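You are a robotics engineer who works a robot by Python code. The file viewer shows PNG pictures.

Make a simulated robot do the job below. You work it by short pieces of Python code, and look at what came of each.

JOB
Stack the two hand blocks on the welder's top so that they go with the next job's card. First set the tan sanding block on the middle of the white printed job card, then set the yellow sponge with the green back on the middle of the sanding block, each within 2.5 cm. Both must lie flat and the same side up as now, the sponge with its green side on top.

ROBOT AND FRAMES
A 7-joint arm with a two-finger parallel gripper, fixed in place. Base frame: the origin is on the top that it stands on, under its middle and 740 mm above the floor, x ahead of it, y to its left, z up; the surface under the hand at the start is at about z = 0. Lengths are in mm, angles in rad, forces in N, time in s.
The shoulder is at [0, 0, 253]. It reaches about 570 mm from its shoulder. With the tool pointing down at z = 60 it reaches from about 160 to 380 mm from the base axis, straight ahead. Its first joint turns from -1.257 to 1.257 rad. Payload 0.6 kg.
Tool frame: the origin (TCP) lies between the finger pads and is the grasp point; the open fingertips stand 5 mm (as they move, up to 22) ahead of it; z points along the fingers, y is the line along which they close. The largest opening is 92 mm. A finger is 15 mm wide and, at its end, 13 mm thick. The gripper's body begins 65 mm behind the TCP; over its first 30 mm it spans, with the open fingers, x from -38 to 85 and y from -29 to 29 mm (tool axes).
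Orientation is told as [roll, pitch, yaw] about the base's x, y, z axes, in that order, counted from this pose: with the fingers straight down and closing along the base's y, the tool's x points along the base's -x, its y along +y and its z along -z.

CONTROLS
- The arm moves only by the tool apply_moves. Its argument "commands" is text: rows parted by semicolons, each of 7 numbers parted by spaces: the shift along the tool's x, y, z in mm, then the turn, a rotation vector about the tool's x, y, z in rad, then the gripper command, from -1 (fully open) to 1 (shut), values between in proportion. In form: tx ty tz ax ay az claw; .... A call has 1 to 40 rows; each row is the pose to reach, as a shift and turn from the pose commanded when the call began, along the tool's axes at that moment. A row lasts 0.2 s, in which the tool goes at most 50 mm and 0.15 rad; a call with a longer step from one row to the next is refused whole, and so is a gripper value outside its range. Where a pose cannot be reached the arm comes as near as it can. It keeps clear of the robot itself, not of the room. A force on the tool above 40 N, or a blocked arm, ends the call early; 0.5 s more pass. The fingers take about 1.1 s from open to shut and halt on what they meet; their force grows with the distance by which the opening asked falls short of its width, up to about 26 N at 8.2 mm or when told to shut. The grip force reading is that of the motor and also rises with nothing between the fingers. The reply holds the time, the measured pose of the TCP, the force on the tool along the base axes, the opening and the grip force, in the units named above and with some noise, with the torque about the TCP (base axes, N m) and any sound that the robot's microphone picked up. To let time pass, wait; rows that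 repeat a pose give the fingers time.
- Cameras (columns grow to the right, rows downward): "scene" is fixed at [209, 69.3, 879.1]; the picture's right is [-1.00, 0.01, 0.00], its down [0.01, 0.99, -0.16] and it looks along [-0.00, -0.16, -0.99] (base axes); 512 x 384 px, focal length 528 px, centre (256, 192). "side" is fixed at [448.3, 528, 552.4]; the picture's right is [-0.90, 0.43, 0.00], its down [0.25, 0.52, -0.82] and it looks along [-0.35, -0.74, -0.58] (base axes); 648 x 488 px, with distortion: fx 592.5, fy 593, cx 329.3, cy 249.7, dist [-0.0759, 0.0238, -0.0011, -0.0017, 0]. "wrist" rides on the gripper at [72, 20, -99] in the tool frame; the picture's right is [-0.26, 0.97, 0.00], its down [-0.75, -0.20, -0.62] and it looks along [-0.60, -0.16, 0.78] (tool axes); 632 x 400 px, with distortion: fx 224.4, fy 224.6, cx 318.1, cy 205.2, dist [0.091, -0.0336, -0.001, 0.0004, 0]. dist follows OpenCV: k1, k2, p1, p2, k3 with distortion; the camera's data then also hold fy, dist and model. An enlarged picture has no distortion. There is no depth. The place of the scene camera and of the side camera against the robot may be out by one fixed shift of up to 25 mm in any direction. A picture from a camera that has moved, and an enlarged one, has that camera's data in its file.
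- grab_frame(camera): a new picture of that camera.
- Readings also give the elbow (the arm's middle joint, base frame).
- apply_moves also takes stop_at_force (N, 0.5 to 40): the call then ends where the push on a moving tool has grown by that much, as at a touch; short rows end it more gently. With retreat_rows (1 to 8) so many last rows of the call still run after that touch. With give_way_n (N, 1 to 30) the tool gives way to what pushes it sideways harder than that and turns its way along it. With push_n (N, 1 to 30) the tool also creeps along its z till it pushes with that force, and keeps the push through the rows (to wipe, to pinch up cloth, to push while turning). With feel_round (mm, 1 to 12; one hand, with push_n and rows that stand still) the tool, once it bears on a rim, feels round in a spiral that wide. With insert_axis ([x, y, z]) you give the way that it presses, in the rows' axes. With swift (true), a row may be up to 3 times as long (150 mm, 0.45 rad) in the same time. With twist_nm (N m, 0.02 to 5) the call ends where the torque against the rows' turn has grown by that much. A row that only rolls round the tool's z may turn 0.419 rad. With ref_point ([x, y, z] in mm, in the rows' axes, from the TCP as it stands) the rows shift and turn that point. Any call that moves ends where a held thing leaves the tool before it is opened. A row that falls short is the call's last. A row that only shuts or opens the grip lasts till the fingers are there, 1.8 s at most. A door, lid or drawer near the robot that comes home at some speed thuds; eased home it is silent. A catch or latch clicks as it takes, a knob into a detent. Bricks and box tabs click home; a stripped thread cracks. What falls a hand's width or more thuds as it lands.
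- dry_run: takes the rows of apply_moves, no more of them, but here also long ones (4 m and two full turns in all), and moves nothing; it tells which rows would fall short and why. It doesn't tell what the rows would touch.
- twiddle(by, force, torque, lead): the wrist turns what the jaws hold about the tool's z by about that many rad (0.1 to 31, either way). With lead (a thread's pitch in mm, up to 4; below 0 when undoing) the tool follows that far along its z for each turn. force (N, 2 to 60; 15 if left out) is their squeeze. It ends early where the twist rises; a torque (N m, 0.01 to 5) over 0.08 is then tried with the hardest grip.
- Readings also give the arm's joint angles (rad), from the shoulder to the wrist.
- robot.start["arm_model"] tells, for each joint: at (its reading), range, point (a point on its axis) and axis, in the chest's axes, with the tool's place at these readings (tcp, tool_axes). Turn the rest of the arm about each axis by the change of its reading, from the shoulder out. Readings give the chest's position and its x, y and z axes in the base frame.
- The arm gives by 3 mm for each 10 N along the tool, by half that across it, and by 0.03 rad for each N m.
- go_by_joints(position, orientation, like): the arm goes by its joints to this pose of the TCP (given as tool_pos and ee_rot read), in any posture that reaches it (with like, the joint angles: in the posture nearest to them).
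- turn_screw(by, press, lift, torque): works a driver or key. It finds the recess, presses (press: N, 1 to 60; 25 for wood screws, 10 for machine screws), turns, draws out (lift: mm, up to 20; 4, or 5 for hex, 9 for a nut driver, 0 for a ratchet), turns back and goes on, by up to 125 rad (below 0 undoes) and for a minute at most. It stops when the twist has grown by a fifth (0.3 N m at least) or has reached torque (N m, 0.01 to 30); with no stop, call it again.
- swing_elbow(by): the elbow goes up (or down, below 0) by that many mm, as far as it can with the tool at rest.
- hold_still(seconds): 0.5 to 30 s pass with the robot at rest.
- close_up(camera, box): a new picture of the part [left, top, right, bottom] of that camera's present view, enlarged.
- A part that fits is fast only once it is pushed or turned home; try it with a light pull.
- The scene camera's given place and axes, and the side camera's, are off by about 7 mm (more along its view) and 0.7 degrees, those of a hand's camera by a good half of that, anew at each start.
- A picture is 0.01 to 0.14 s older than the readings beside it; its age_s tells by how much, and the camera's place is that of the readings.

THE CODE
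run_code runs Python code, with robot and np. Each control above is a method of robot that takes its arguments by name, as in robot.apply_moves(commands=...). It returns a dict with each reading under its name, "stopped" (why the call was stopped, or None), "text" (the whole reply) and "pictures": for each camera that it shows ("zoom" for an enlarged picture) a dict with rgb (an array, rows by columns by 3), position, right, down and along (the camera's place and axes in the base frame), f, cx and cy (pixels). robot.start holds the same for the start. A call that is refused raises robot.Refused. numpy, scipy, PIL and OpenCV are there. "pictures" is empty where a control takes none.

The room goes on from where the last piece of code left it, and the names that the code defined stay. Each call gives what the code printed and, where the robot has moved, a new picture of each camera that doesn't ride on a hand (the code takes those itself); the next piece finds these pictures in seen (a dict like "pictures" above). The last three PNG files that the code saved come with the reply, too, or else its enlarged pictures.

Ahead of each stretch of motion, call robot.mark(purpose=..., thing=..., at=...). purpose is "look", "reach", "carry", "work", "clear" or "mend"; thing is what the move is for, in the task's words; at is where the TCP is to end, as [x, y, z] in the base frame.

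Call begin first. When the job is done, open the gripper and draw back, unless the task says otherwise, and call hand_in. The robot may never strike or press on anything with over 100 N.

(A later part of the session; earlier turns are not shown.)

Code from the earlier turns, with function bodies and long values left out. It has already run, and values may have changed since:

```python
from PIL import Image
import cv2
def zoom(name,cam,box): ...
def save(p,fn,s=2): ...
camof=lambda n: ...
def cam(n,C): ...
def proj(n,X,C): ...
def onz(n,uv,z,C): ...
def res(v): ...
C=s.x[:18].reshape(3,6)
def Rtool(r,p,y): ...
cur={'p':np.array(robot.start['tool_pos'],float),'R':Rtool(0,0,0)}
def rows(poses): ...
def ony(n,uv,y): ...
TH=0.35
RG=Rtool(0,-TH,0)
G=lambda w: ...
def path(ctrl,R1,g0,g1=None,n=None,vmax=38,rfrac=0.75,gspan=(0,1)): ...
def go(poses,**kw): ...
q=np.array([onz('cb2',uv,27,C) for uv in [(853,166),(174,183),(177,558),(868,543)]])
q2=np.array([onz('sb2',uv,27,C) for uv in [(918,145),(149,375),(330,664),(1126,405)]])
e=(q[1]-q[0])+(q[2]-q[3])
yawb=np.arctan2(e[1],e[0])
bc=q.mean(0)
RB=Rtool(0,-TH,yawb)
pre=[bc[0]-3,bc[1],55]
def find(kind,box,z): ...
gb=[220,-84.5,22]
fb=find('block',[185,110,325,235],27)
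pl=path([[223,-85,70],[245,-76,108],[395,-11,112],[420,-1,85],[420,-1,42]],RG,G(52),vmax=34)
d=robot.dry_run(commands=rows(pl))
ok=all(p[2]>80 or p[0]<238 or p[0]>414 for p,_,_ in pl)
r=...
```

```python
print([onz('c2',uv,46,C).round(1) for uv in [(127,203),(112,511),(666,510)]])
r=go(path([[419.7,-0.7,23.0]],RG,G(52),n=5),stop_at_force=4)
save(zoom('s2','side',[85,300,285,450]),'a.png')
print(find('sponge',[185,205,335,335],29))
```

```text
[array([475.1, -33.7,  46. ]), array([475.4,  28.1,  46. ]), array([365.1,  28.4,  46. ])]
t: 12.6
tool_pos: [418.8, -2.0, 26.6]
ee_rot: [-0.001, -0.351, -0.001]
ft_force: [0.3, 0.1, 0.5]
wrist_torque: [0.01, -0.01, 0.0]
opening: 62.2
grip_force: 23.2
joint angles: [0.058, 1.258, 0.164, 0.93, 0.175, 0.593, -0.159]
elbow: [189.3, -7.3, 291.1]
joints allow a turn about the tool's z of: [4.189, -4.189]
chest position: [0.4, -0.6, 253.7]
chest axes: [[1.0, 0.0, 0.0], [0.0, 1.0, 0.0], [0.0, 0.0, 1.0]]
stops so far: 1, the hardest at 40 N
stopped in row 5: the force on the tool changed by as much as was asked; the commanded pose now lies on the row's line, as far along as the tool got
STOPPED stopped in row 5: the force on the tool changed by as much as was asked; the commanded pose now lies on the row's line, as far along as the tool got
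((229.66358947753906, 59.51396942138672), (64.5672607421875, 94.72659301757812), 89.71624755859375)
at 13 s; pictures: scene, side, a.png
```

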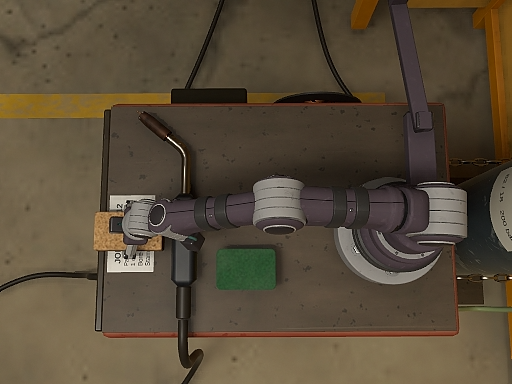

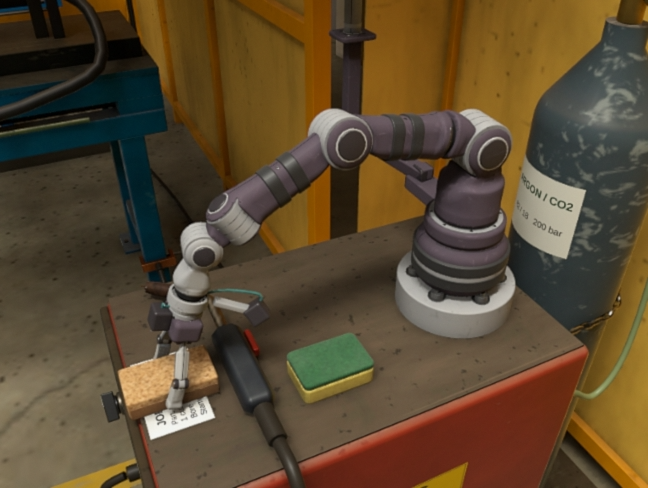

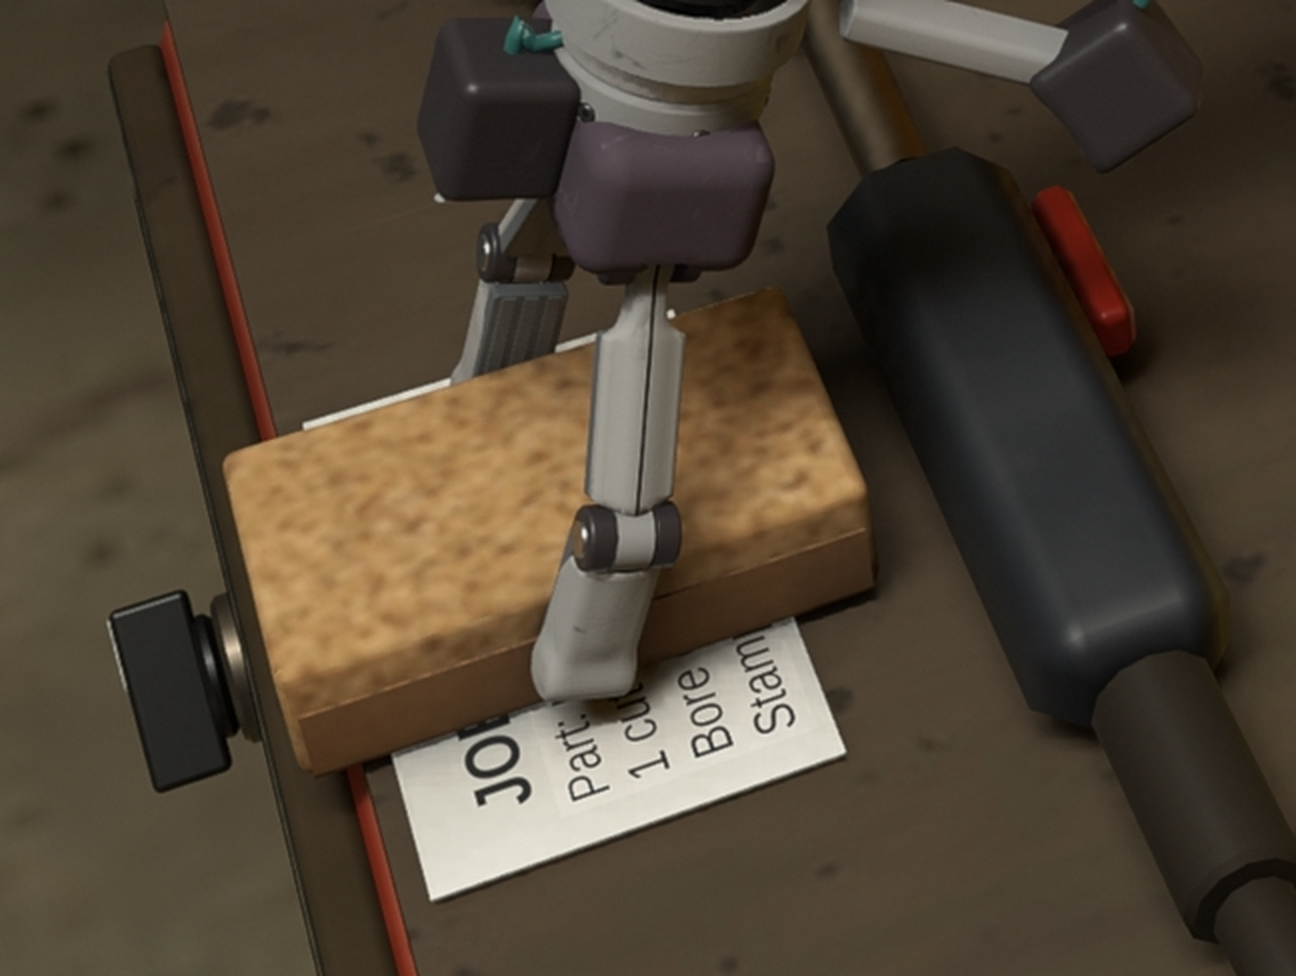

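```python
save(zoom('s3','side',[120,365,230,445]),'a.png')
save(zoom('w3','wrist',[160,10,480,250]),'b.png')
print(ony('s2',(313,773),28.7),ony('s2',(872,590),28.7))
```

```text
[472.33643518  28.7          4.74715012] [366.93947855  28.7          2.69930539]
at 13 s; pictures: a.png, b.png
```

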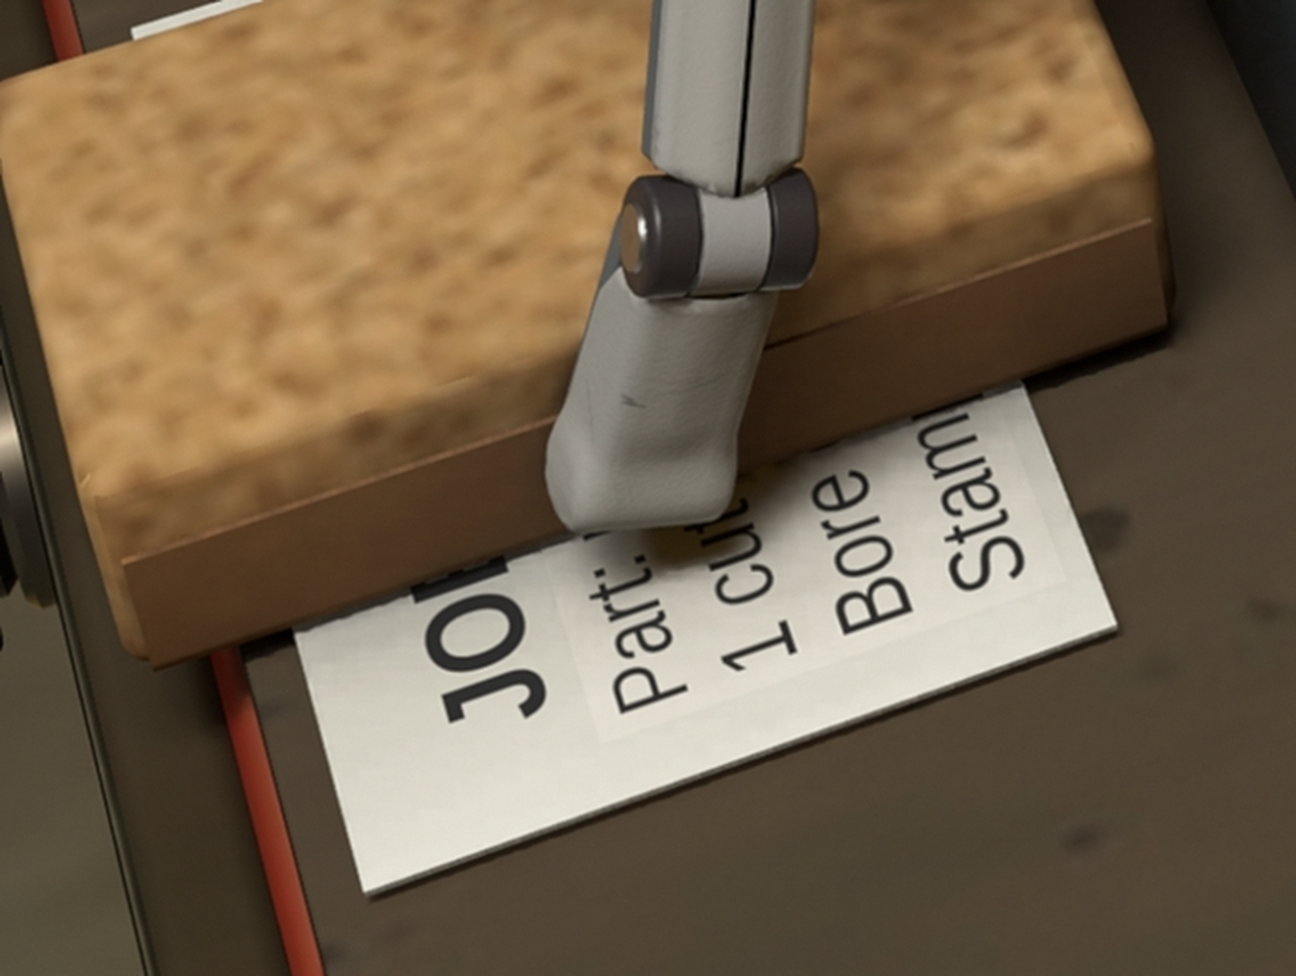

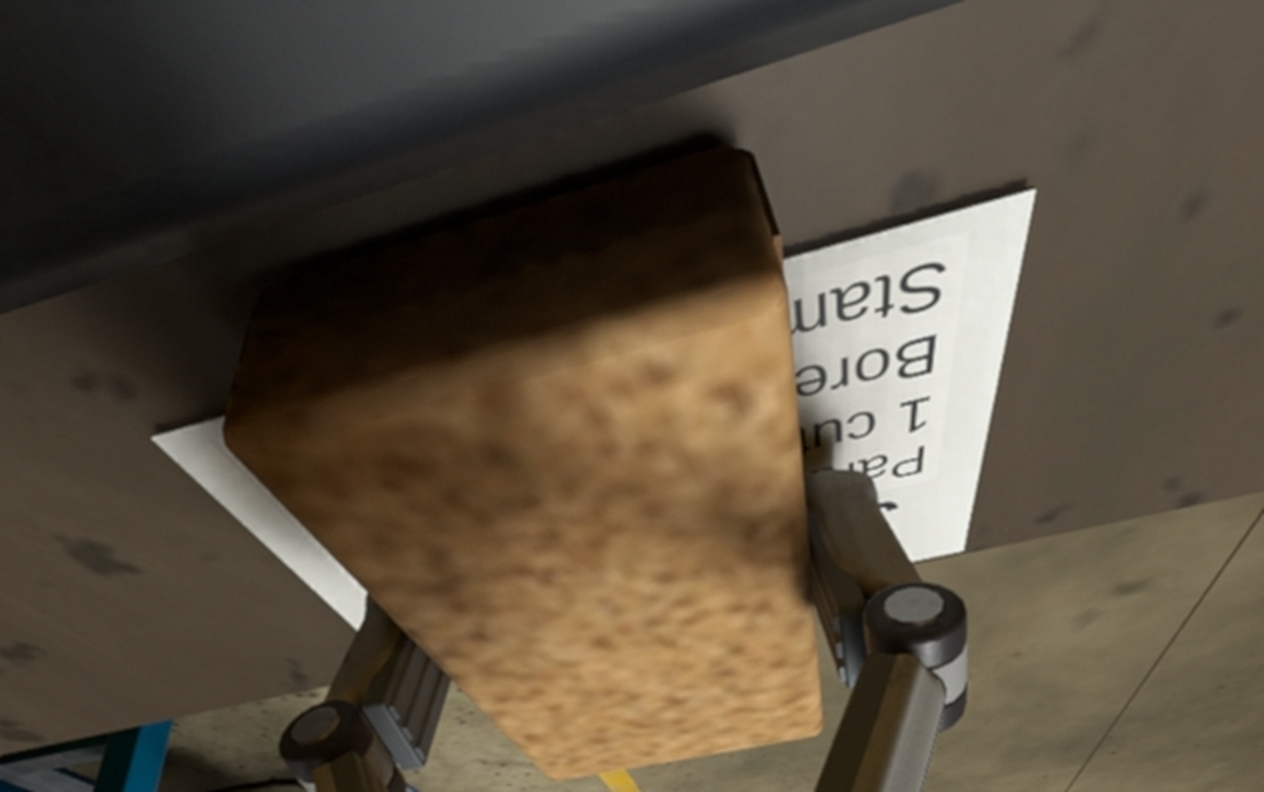

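```python
robot.mark(purpose='clear',thing='tan sanding block',at=[410,-2,72])
p0=cur['p'].copy()
pl=[(p0,cur['R'],-1)]+path([[410,-2,72]],RG,-1,n=3)
r=go(pl)
pre=[226.5,59.4,58]
pl=path([[385,6,95],[255,56,92],pre],RG,-1,vmax=38)
d=robot.dry_run(commands=rows(pl)); print(d['text'])
if not r['stopped'] and 'every row' in d['text']:
    robot.mark(purpose='reach',thing='yellow sponge with the green back',at=[227.5,59.4,23])
    r=go(pl)
    fs=find('sponge',[170,150,350,340],29); print(fs)
    save(zoom('c2','scene',[75,185,205,282]),'a.png')
    Image.fromarray(robot.grab_frame(camera='wrist')['pictures']['wrist']['rgb']).save('b.png')
```

```text
t: 14.5
tool_pos: [410.2, 1.1, 74.7]
ee_rot: [-0.001, -0.353, -0.001]
ft_force: [0.5, -0.7, 0.3]
wrist_torque: [0.0, 0.0, 0.02]
opening: 92.1
grip_force: 0.1
joint angles: [0.066, 1.045, 0.18, 1.093, 0.194, 0.646, -0.148]
elbow: [174.6, -8.5, 332.4]
joints allow a turn about the tool's z of: [4.712, -4.712]
chest position: [0.4, -0.6, 253.7]
chest axes: [[1.0, 0.0, 0.0], [0.0, 1.0, 0.0], [0.0, 0.0, 1.0]]
stops so far: 1, the hardest at 40 N
every row is in reach
t: 16.8
tool_pos: [228.5, 58.9, 59.1]
ee_rot: [-0.002, -0.35, 0.007]
ft_force: [0.5, 0.9, -0.1]
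wrist_torque: [-0.04, 0.01, -0.01]
opening: 92.1
grip_force: 0.1
joint angles: [-0.056, 0.513, 0.387, 2.416, 0.311, -0.089, 0.335]
elbow: [112.2, 12.3, 406.3]
joints allow a turn about the tool's z of: [2.618, -3.316]
chest position: [0.4, -0.6, 253.7]
chest axes: [[1.0, 0.0, 0.0], [0.0, 1.0, 0.0], [0.0, 0.0, 1.0]]
stops so far: 1, the hardest at 40 N
((247.21359252929688, 59.69019317626953), (63.94910430908203, 59.9072151184082), 89.71615600585938)
at 17 s; pictures: scene, side, a.png, b.png
```

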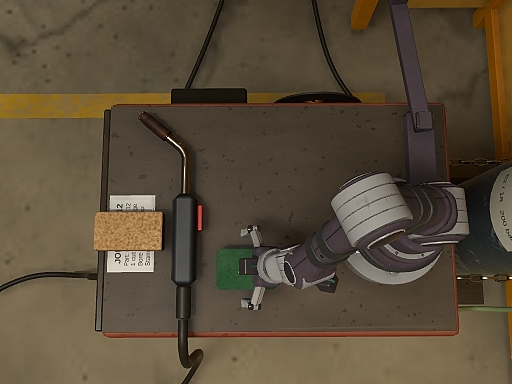

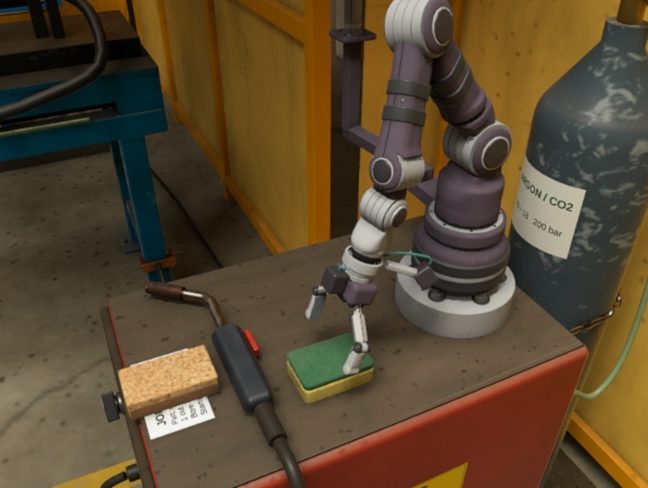

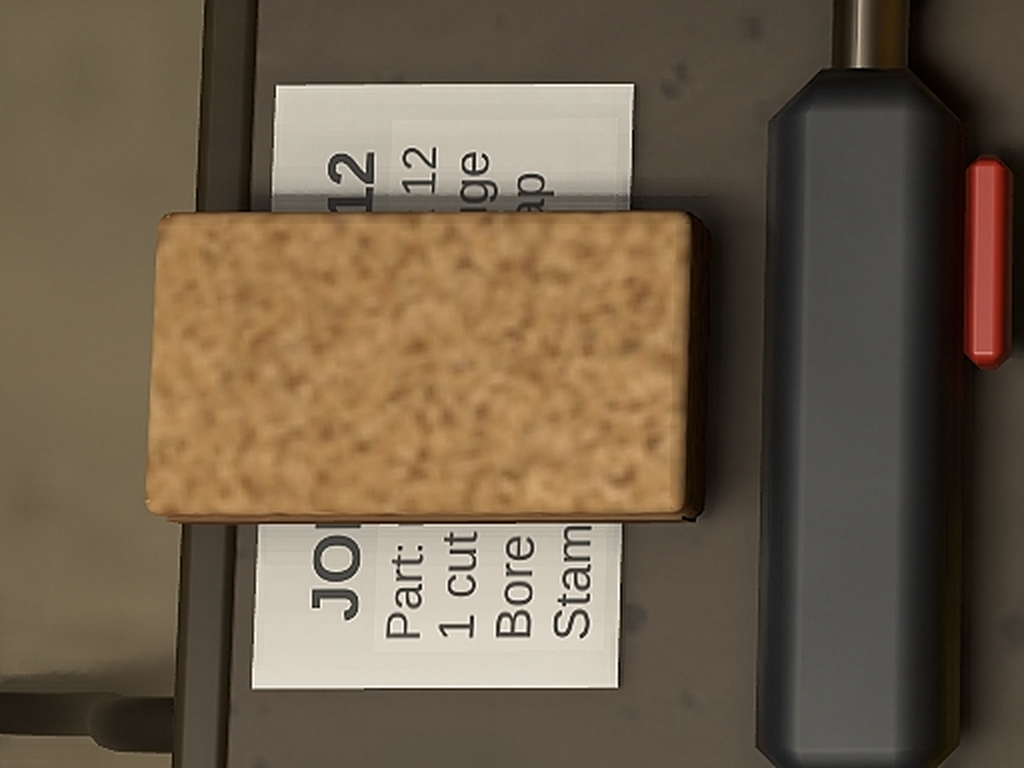

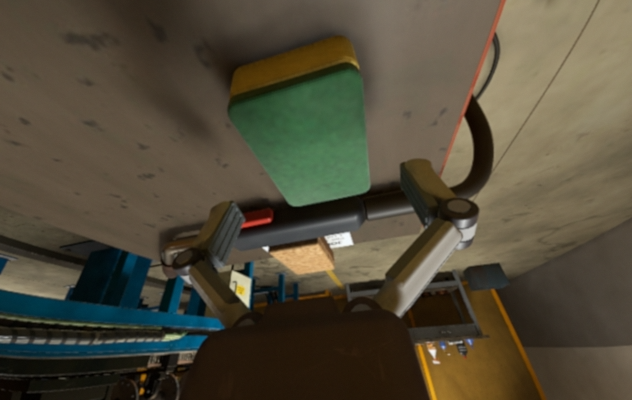

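```python
qb=np.array([onz('c2',uv,28.5,C) for uv in [(159,212),(145,516),(685,515),(694,211)]]); print(qb.round(1),qb.mean(0))
qc=np.array([onz('c2',uv,1.2,C) for uv in [(276,85),(252,689),(618,687),(634,84)]]); print(qc.mean(0))
cur['p']=np.array([228.0,59.2,58.8])
r=go(path([[227.5,59.4,22.5]],RG,-1,n=4),stop_at_force=8)
fs=find('sponge',[170,150,350,340],29); print(fs)
bx=cv2.boxPoints(fs)
if not r['stopped'] and abs(bx[:,0].max()-277.2)<4 and abs(fs[0][1]-59.5)<4:
    r=go([(cur['p'],cur['R'],G(58))])
    save(zoom('s1','side',[265,295,415,410]),'a.png')
Image.fromarray(robot.grab_frame(camera='wrist')['pictures']['wrist']['rgb']).save('b.png')
```

```text
[[473.9 -34.   28.5]
 [474.1  28.2  28.5]
 [364.3  28.6  28.5]
 [363.9 -33.7  28.5]] [419.0678989   -2.71069177  28.5       ]
[420.33376988  -0.74822757   1.2       ]
t: 18.7
tool_pos: [227.6, 60.4, 22.3]
ee_rot: [-0.002, -0.349, 0.008]
ft_force: [0.0, -0.6, -0.4]
wrist_torque: [0.03, -0.01, -0.02]
opening: 92.1
grip_force: 0.0
joint angles: [-0.105, 0.74, 0.351, 2.37, 0.358, -0.265, 0.36]
elbow: [140.9, 24.3, 380.8]
joints allow a turn about the tool's z of: [2.618, -3.316]
chest position: [0.4, -0.6, 253.7]
chest axes: [[1.0, 0.0, 0.0], [0.0, 1.0, 0.0], [0.0, 0.0, 1.0]]
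stops so far: 1, the hardest at 40 N
((246.42501831054688, 59.69389343261719), (63.948699951171875, 61.4661750793457), 89.71615600585938)
t: 19.8
tool_pos: [227.5, 60.4, 22.6]
ee_rot: [-0.002, -0.349, 0.008]
ft_force: [0.6, 0.5, 2.3]
mean force: [0.07, -0.08, 0.79]
wrist_torque: [0.02, -0.03, 0.02]
opening: 59.3
grip_force: 3.0
joint angles: [-0.105, 0.738, 0.351, 2.372, 0.358, -0.265, 0.36]
elbow: [140.9, 24.3, 380.8]
joints allow a turn about the tool's z of: [2.618, -3.316]
chest position: [0.4, -0.6, 253.7]
chest axes: [[1.0, 0.0, 0.0], [0.0, 1.0, 0.0], [0.0, 0.0, 1.0]]
stops so far: 1, the hardest at 40 N
at 20 s; pictures: scene, side, a.png, b.png
```

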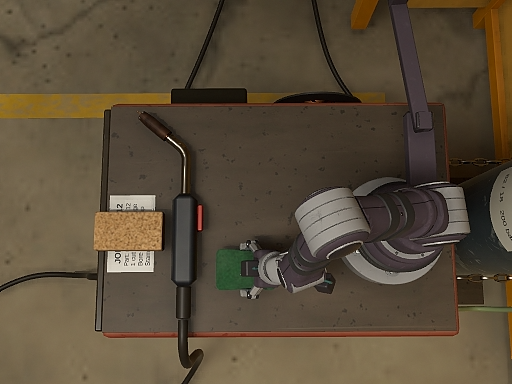

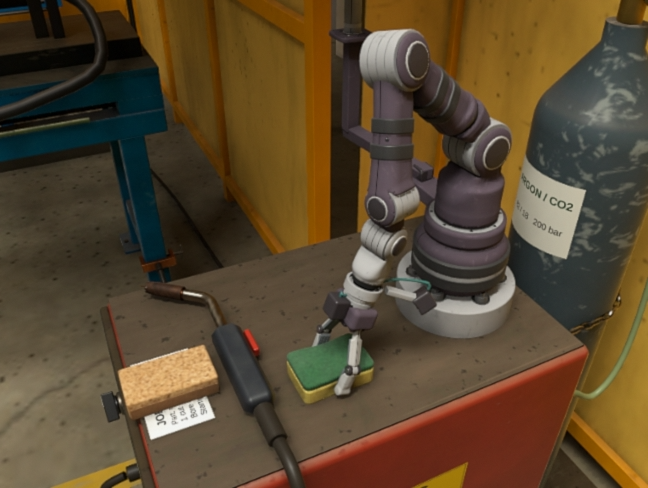

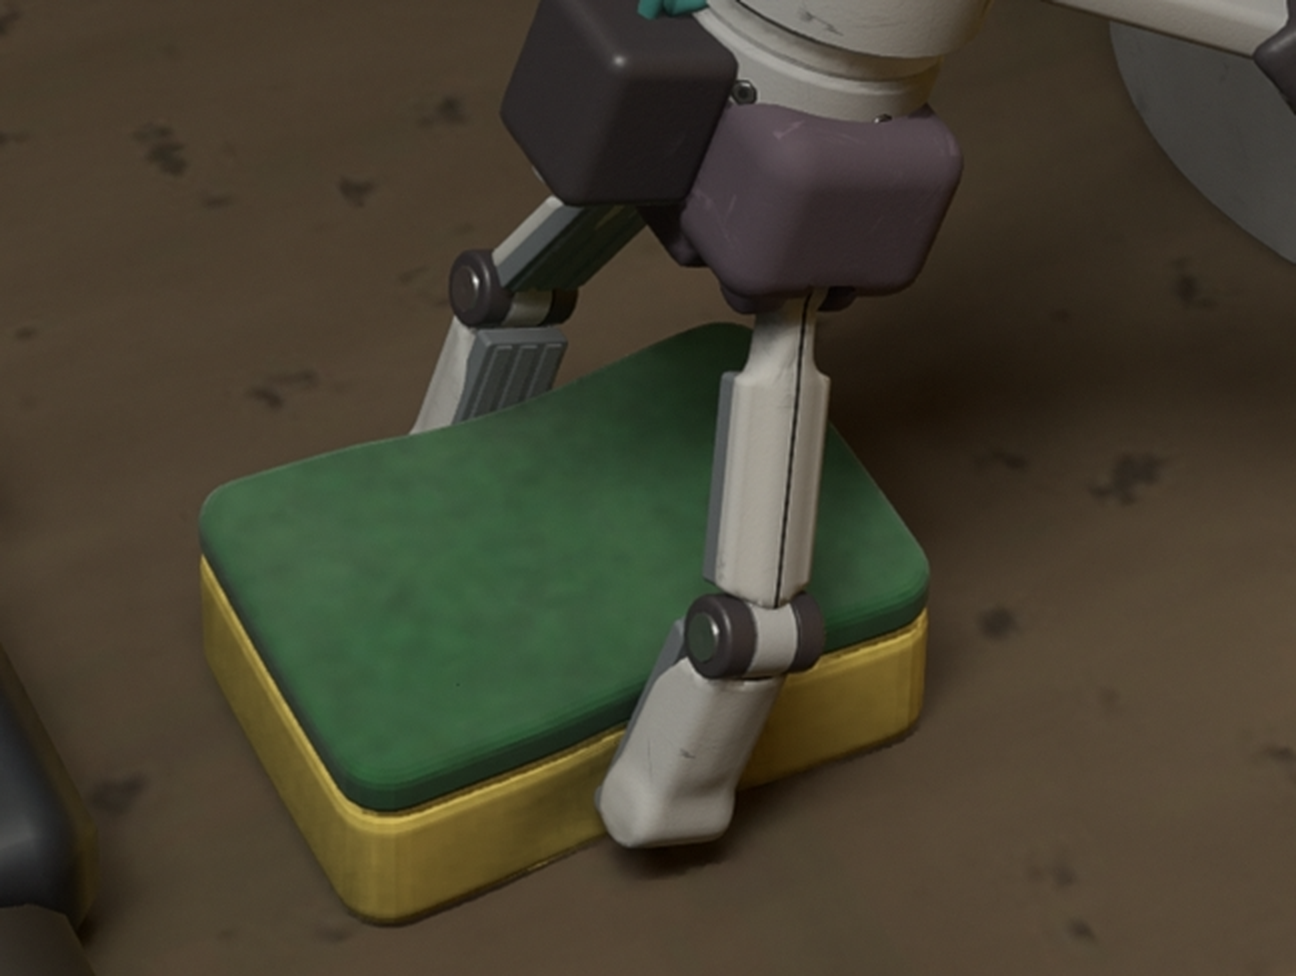

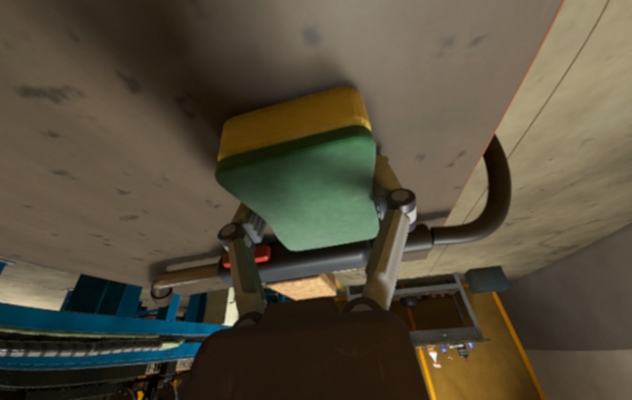

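```python
pl=path([[229,59.4,70],[252,52,108],[392,6,114],[417.2,-2.2,98],[417.2,-2.2,68]],RG,G(54),vmax=34)
for p,_,_ in pl: print(p.round(0),end=' ')
d=robot.dry_run(commands=rows(pl)); print(d['text'])
ok=all(p[2]>80 or p[0]<244 or p[0]>412 for p,_,_ in pl); print(ok)
if ok and 'every row' in d['text']:
    robot.mark(purpose='carry',thing='yellow sponge with the green back',at=[417.2,-2.2,52])
    r=go(pl)
    save(zoom('s2','side',[85,300,285,450]),'a.png')
    save(zoom('c2','scene',[75,185,205,282]),'b.png')
    Image.fromarray(robot.grab_frame(camera='wrist')['pictures']['wrist']['rgb']).save('c.png')
```

```text
[228.  59.  27.] [229.  59.  41.] [231.  59.  61.] [239.  56.  86.] [262.  49. 103.] [292.  39. 109.] [324.  28. 111.] [355.  18. 112.] [383.   9. 111.] [407.   1. 104.] [416.  -2.  86.] [417.  -2.  73.] [417.  -2.  68.] every row is in reach
True
t: 22.8
tool_pos: [416.4, -1.3, 68.9]
ee_rot: [-0.002, -0.349, 0.008]
ft_force: [0.3, -0.3, -0.2]
wrist_torque: [-0.03, 0.01, -0.04]
opening: 54.1
grip_force: 3.5
joint angles: [0.056, 1.103, 0.154, 1.007, 0.171, 0.675, -0.15]
elbow: [183.3, -7.9, 316.2]
joints allow a turn about the tool's z of: [4.189, -4.189]
chest position: [0.4, -0.6, 253.7]
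chest axes: [[1.0, 0.0, 0.0], [0.0, 1.0, 0.0], [0.0, 0.0, 1.0]]
stops so far: 1, the hardest at 40 N
at 23 s; pictures: scene, side, a.png, b.png, c.png
```

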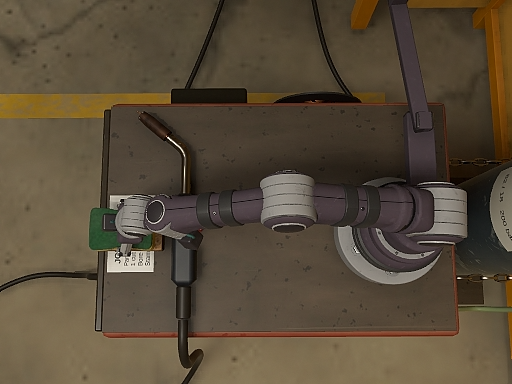

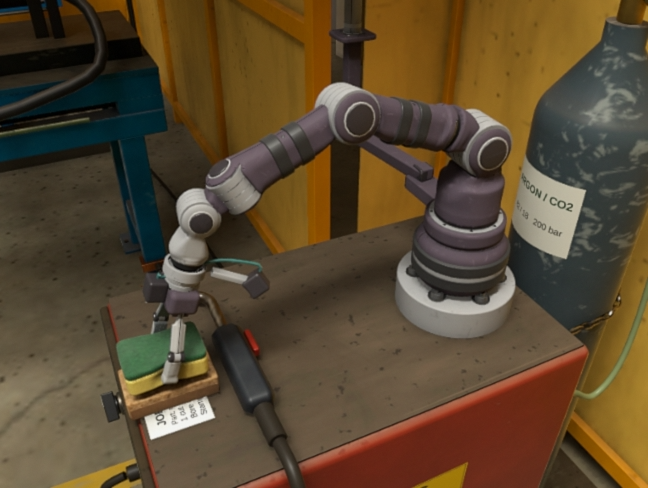

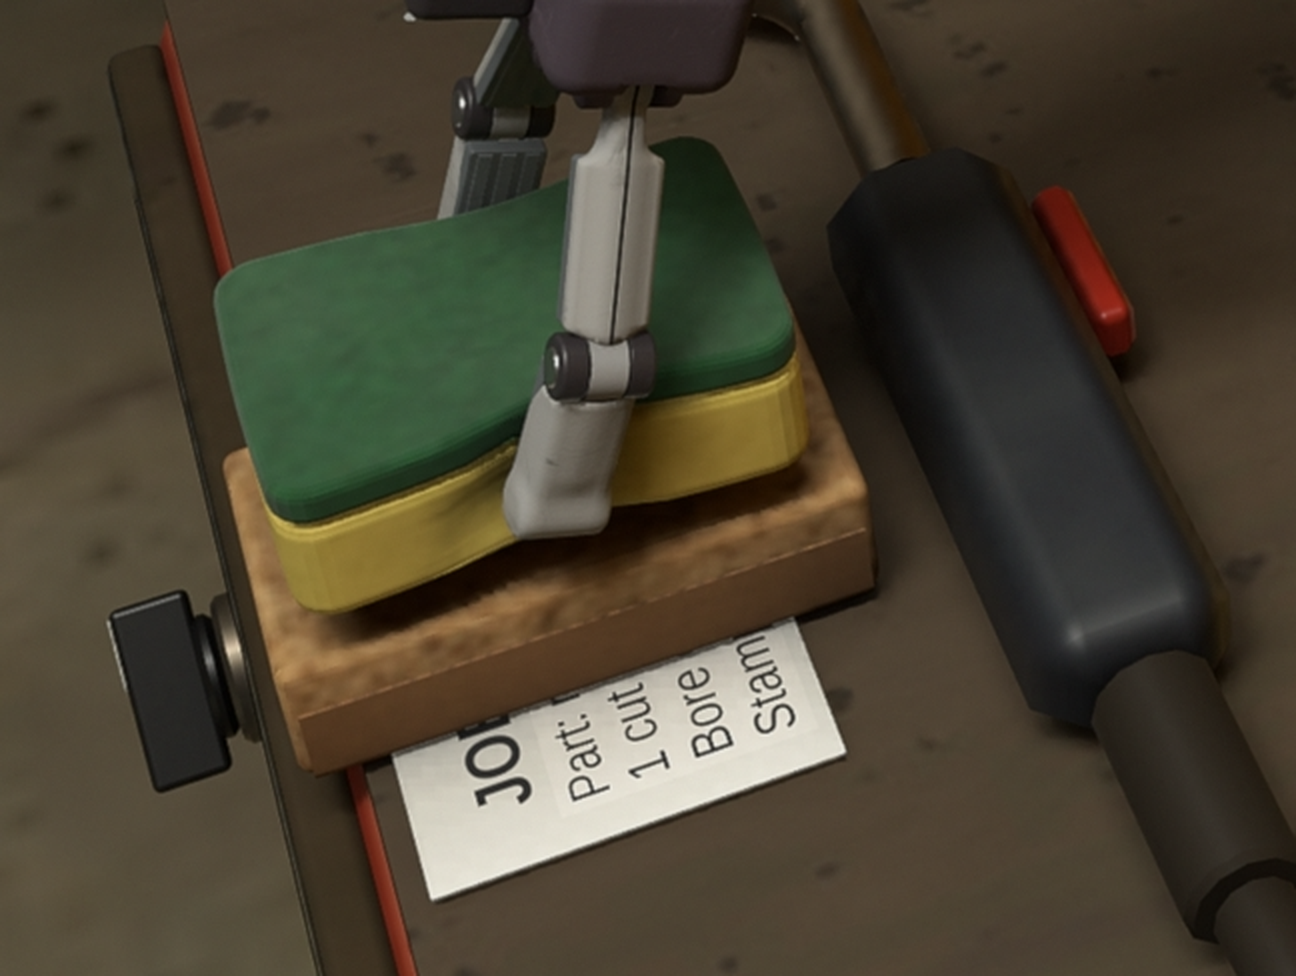

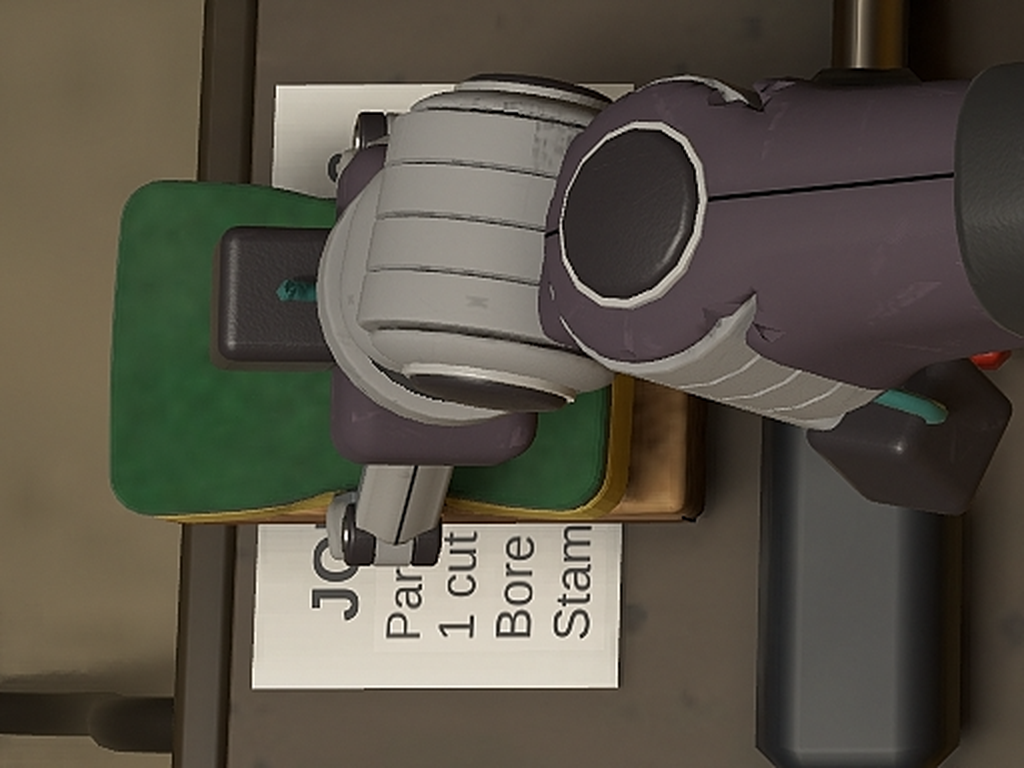

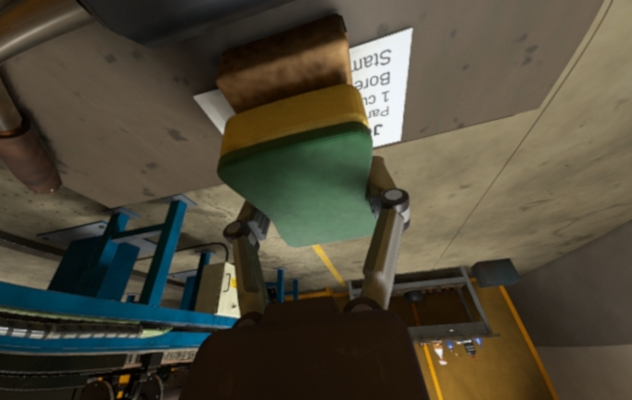

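```python
print([onz('c2',uv,74,C).round(1) for uv in [(123,180),(108,515),(601,512)]], ony('s2',(350,609),29.5).round(1), ony('s2',(770,474),29.5).round(1))
r=go(path([[417.5,-2.2,52.0]],RG,G(54),n=5),stop_at_force=3)
save(zoom('s2','side',[85,300,285,450]),'a.png')
Image.fromarray(robot.grab_frame(camera='wrist')['pictures']['wrist']['rgb']).save('c.png')
```

```text
[array([467.4, -34.7,  74. ]), array([467.4,  30.2,  74. ]), array([372.6,  30.1,  74. ])] [458.9  29.5  43.3] [382.4  29.5  42.7]
t: 24.5
tool_pos: [416.6, -0.4, 53.7]
ee_rot: [-0.002, -0.349, 0.008]
ft_force: [0.1, 0.2, 1.8]
wrist_torque: [-0.04, 0.01, 0.02]
opening: 54.8
grip_force: 4.1
joint angles: [0.054, 1.145, 0.152, 0.998, 0.166, 0.644, -0.148]
elbow: [181.2, -7.1, 313.8]
joints allow a turn about the tool's z of: [4.363, -4.363]
chest position: [0.4, -0.6, 253.7]
chest axes: [[1.0, 0.0, 0.0], [0.0, 1.0, 0.0], [0.0, 0.0, 1.0]]
stops so far: 1, the hardest at 40 N
stopped in row 5: the force on the tool changed by as much as was asked; the commanded pose now lies on the row's line, as far along as the tool got
STOPPED stopped in row 5: the force on the tool changed by as much as was asked; the commanded pose now lies on the row's line, as far along as the tool got
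at 25 s; pictures: scene, side, a.png, c.png
```

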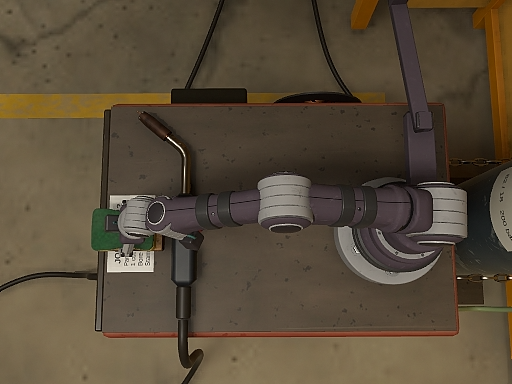

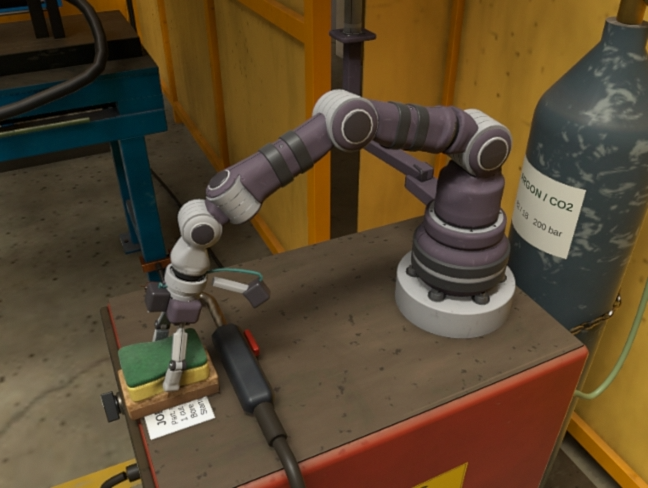

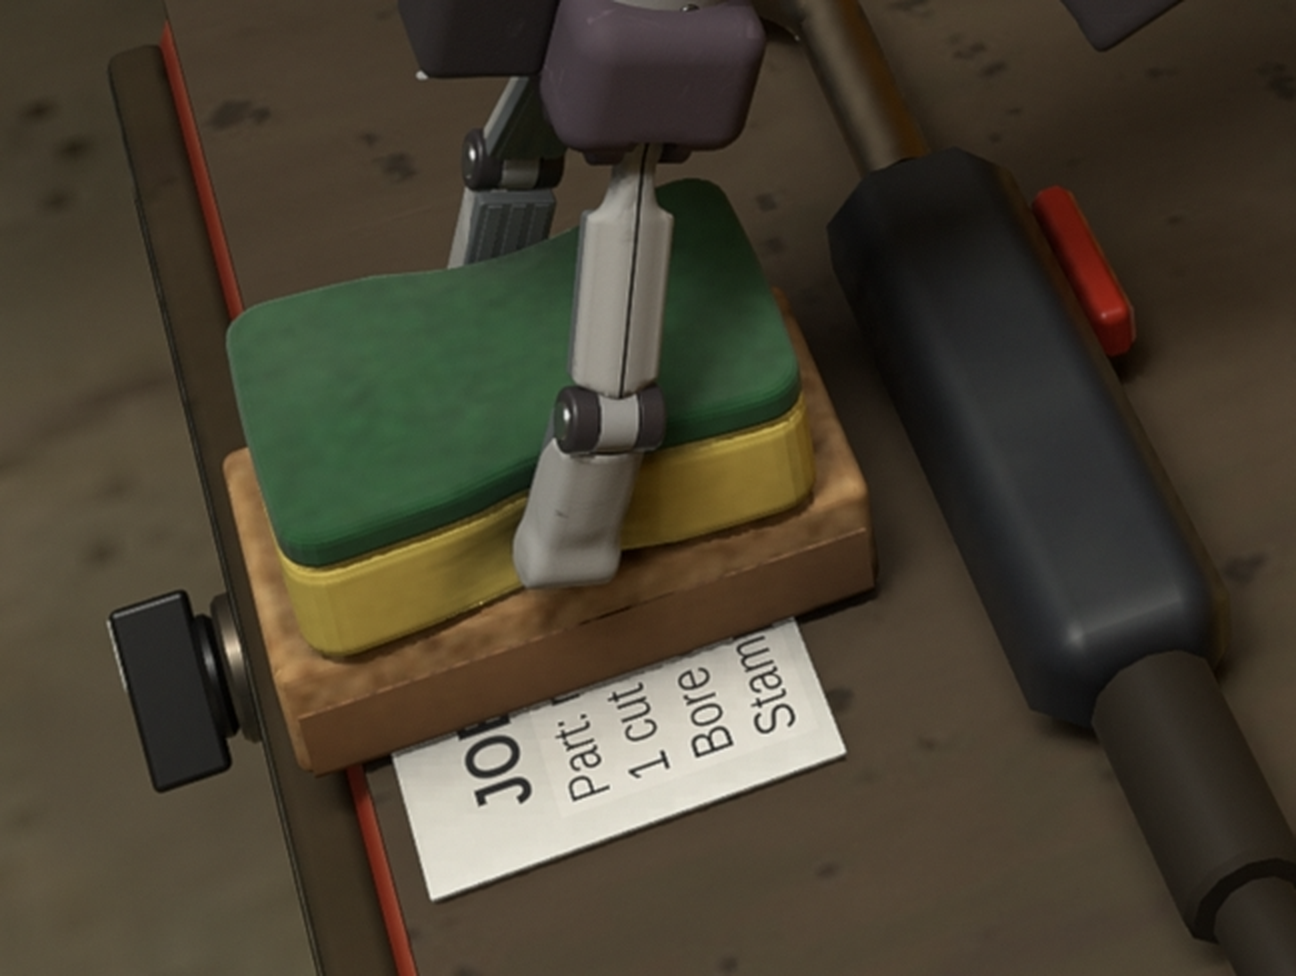

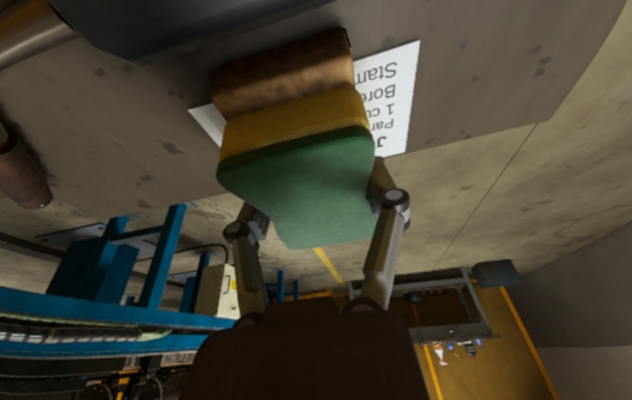

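```python
end=[335,-1,165]
pl=[(cur['p'].copy(),cur['R'],-1)]+path([[402,-1,125],end],RG,-1,n=7)
d=robot.dry_run(commands=rows(pl)); print(d['text'])
if 'every row' in d['text']:
    robot.mark(purpose='clear',thing='yellow sponge with the green back',at=end)
    r=go(pl)
    save(zoom('s2','side',[85,300,285,450]),'a.png')
    save(zoom('c2','scene',[75,185,205,282]),'b.png')
    print(find('sponge',[75,185,205,282],59))
    b=robot.grab_frame(camera='side')['pictures']['side']['rgb'].astype(int); a=robot.start['pictures']['side']['rgb'].astype(int)
    Image.fromarray(np.clip(abs(a-b)*3,0,255).astype('uint8')).save('c.png')
```

```text
every row is in reach
t: 27.3
tool_pos: [335.5, -2.6, 167.5]
ee_rot: [-0.002, -0.351, 0.0]
ft_force: [0.5, 0.1, -0.5]
wrist_torque: [-0.01, 0.0, 0.0]
opening: 91.8
grip_force: 0.0
joint angles: [0.164, 0.428, 0.234, 1.689, 0.143, 0.677, -0.075]
elbow: [96.7, -10.7, 416.4]
joints allow a turn about the tool's z of: [3.665, -3.142]
chest position: [0.4, -0.6, 253.7]
chest axes: [[1.0, 0.0, 0.0], [0.0, 1.0, 0.0], [0.0, 0.0, 1.0]]
stops so far: 1, the hardest at 40 N
((419.806884765625, -2.604717254638672), (94.7610092163086, 64.7590103149414), 0.29824090003967285)
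at 27 s; pictures: scene, side, a.png, b.png, c.png
```

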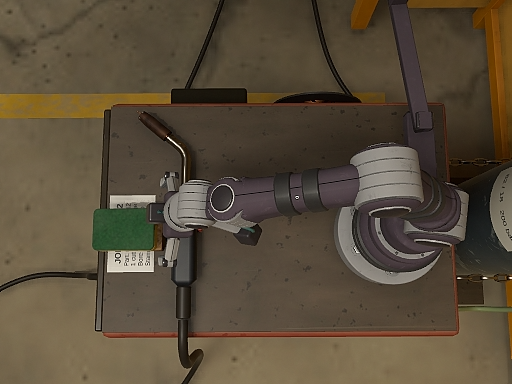

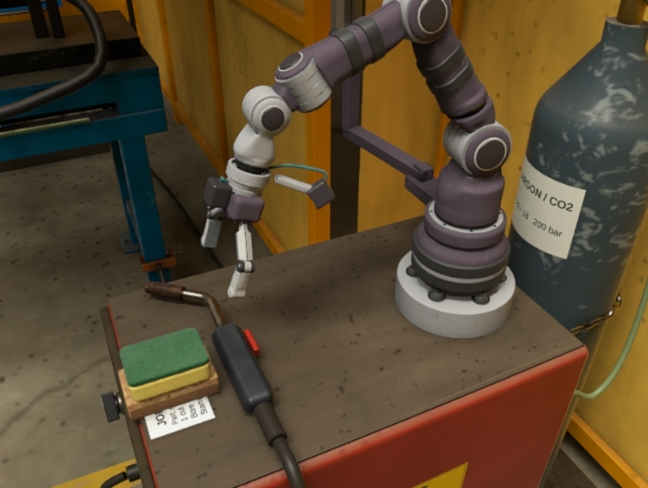

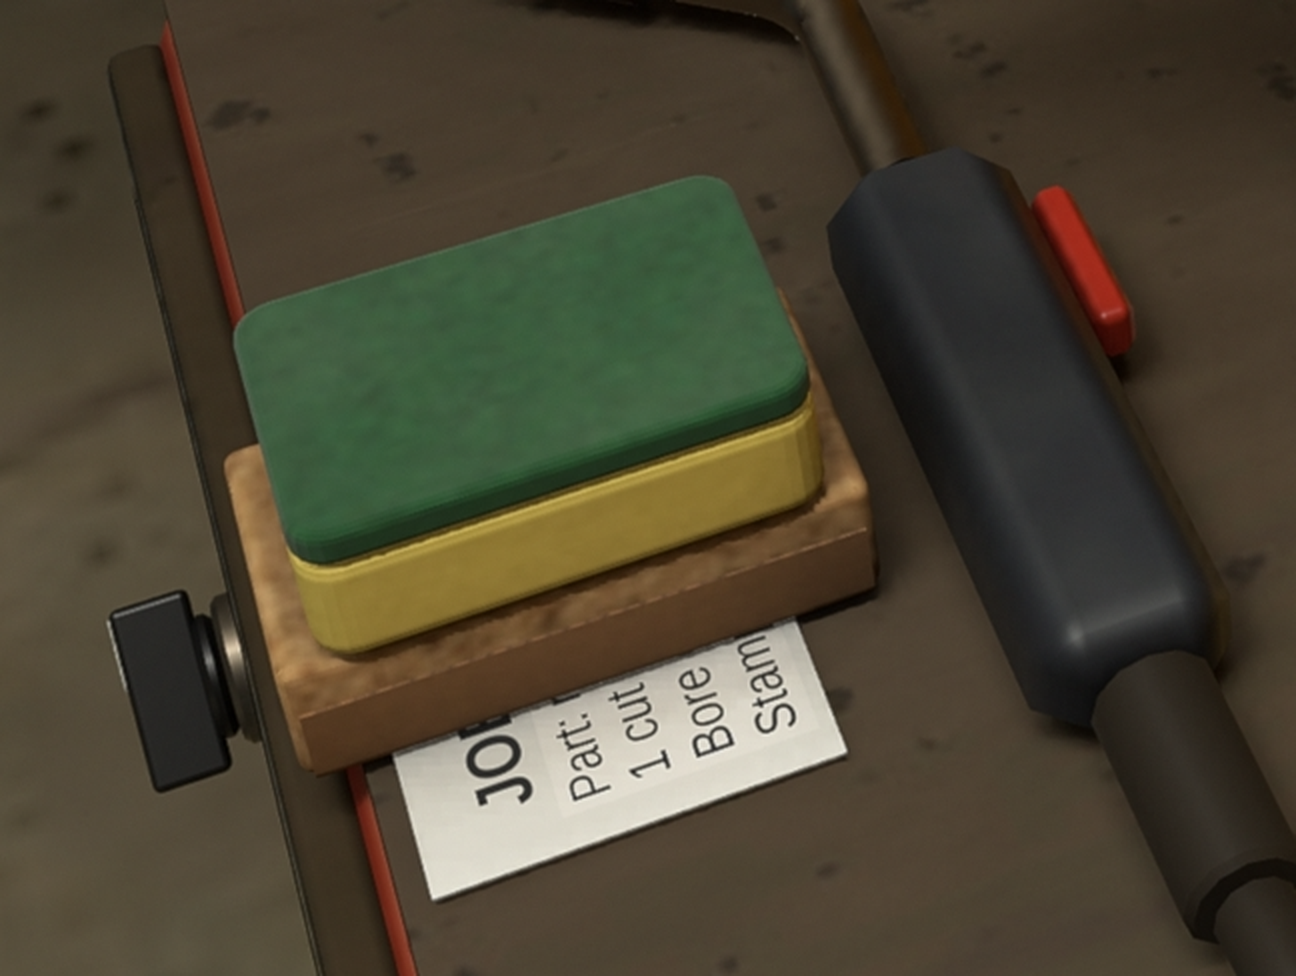

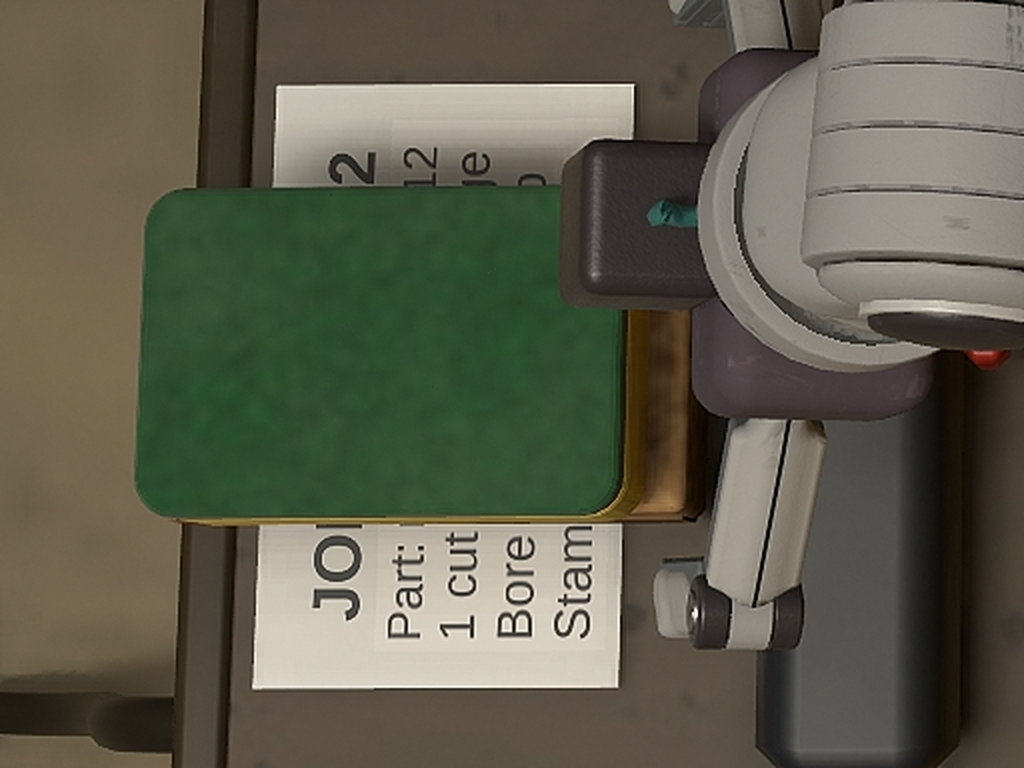

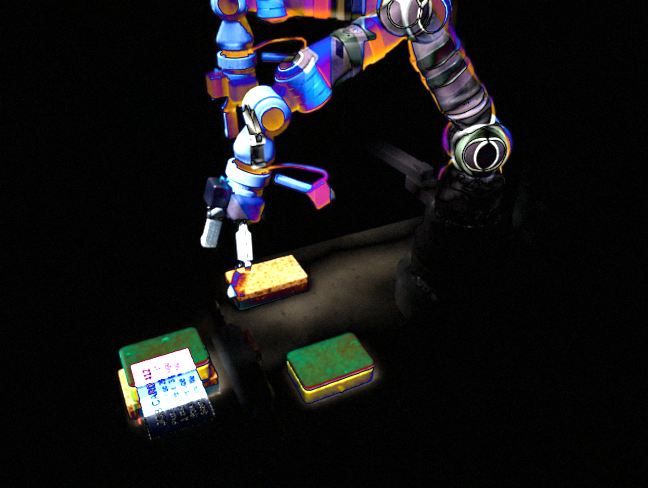

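Request:
hand_in()

```text
Handed in.
```

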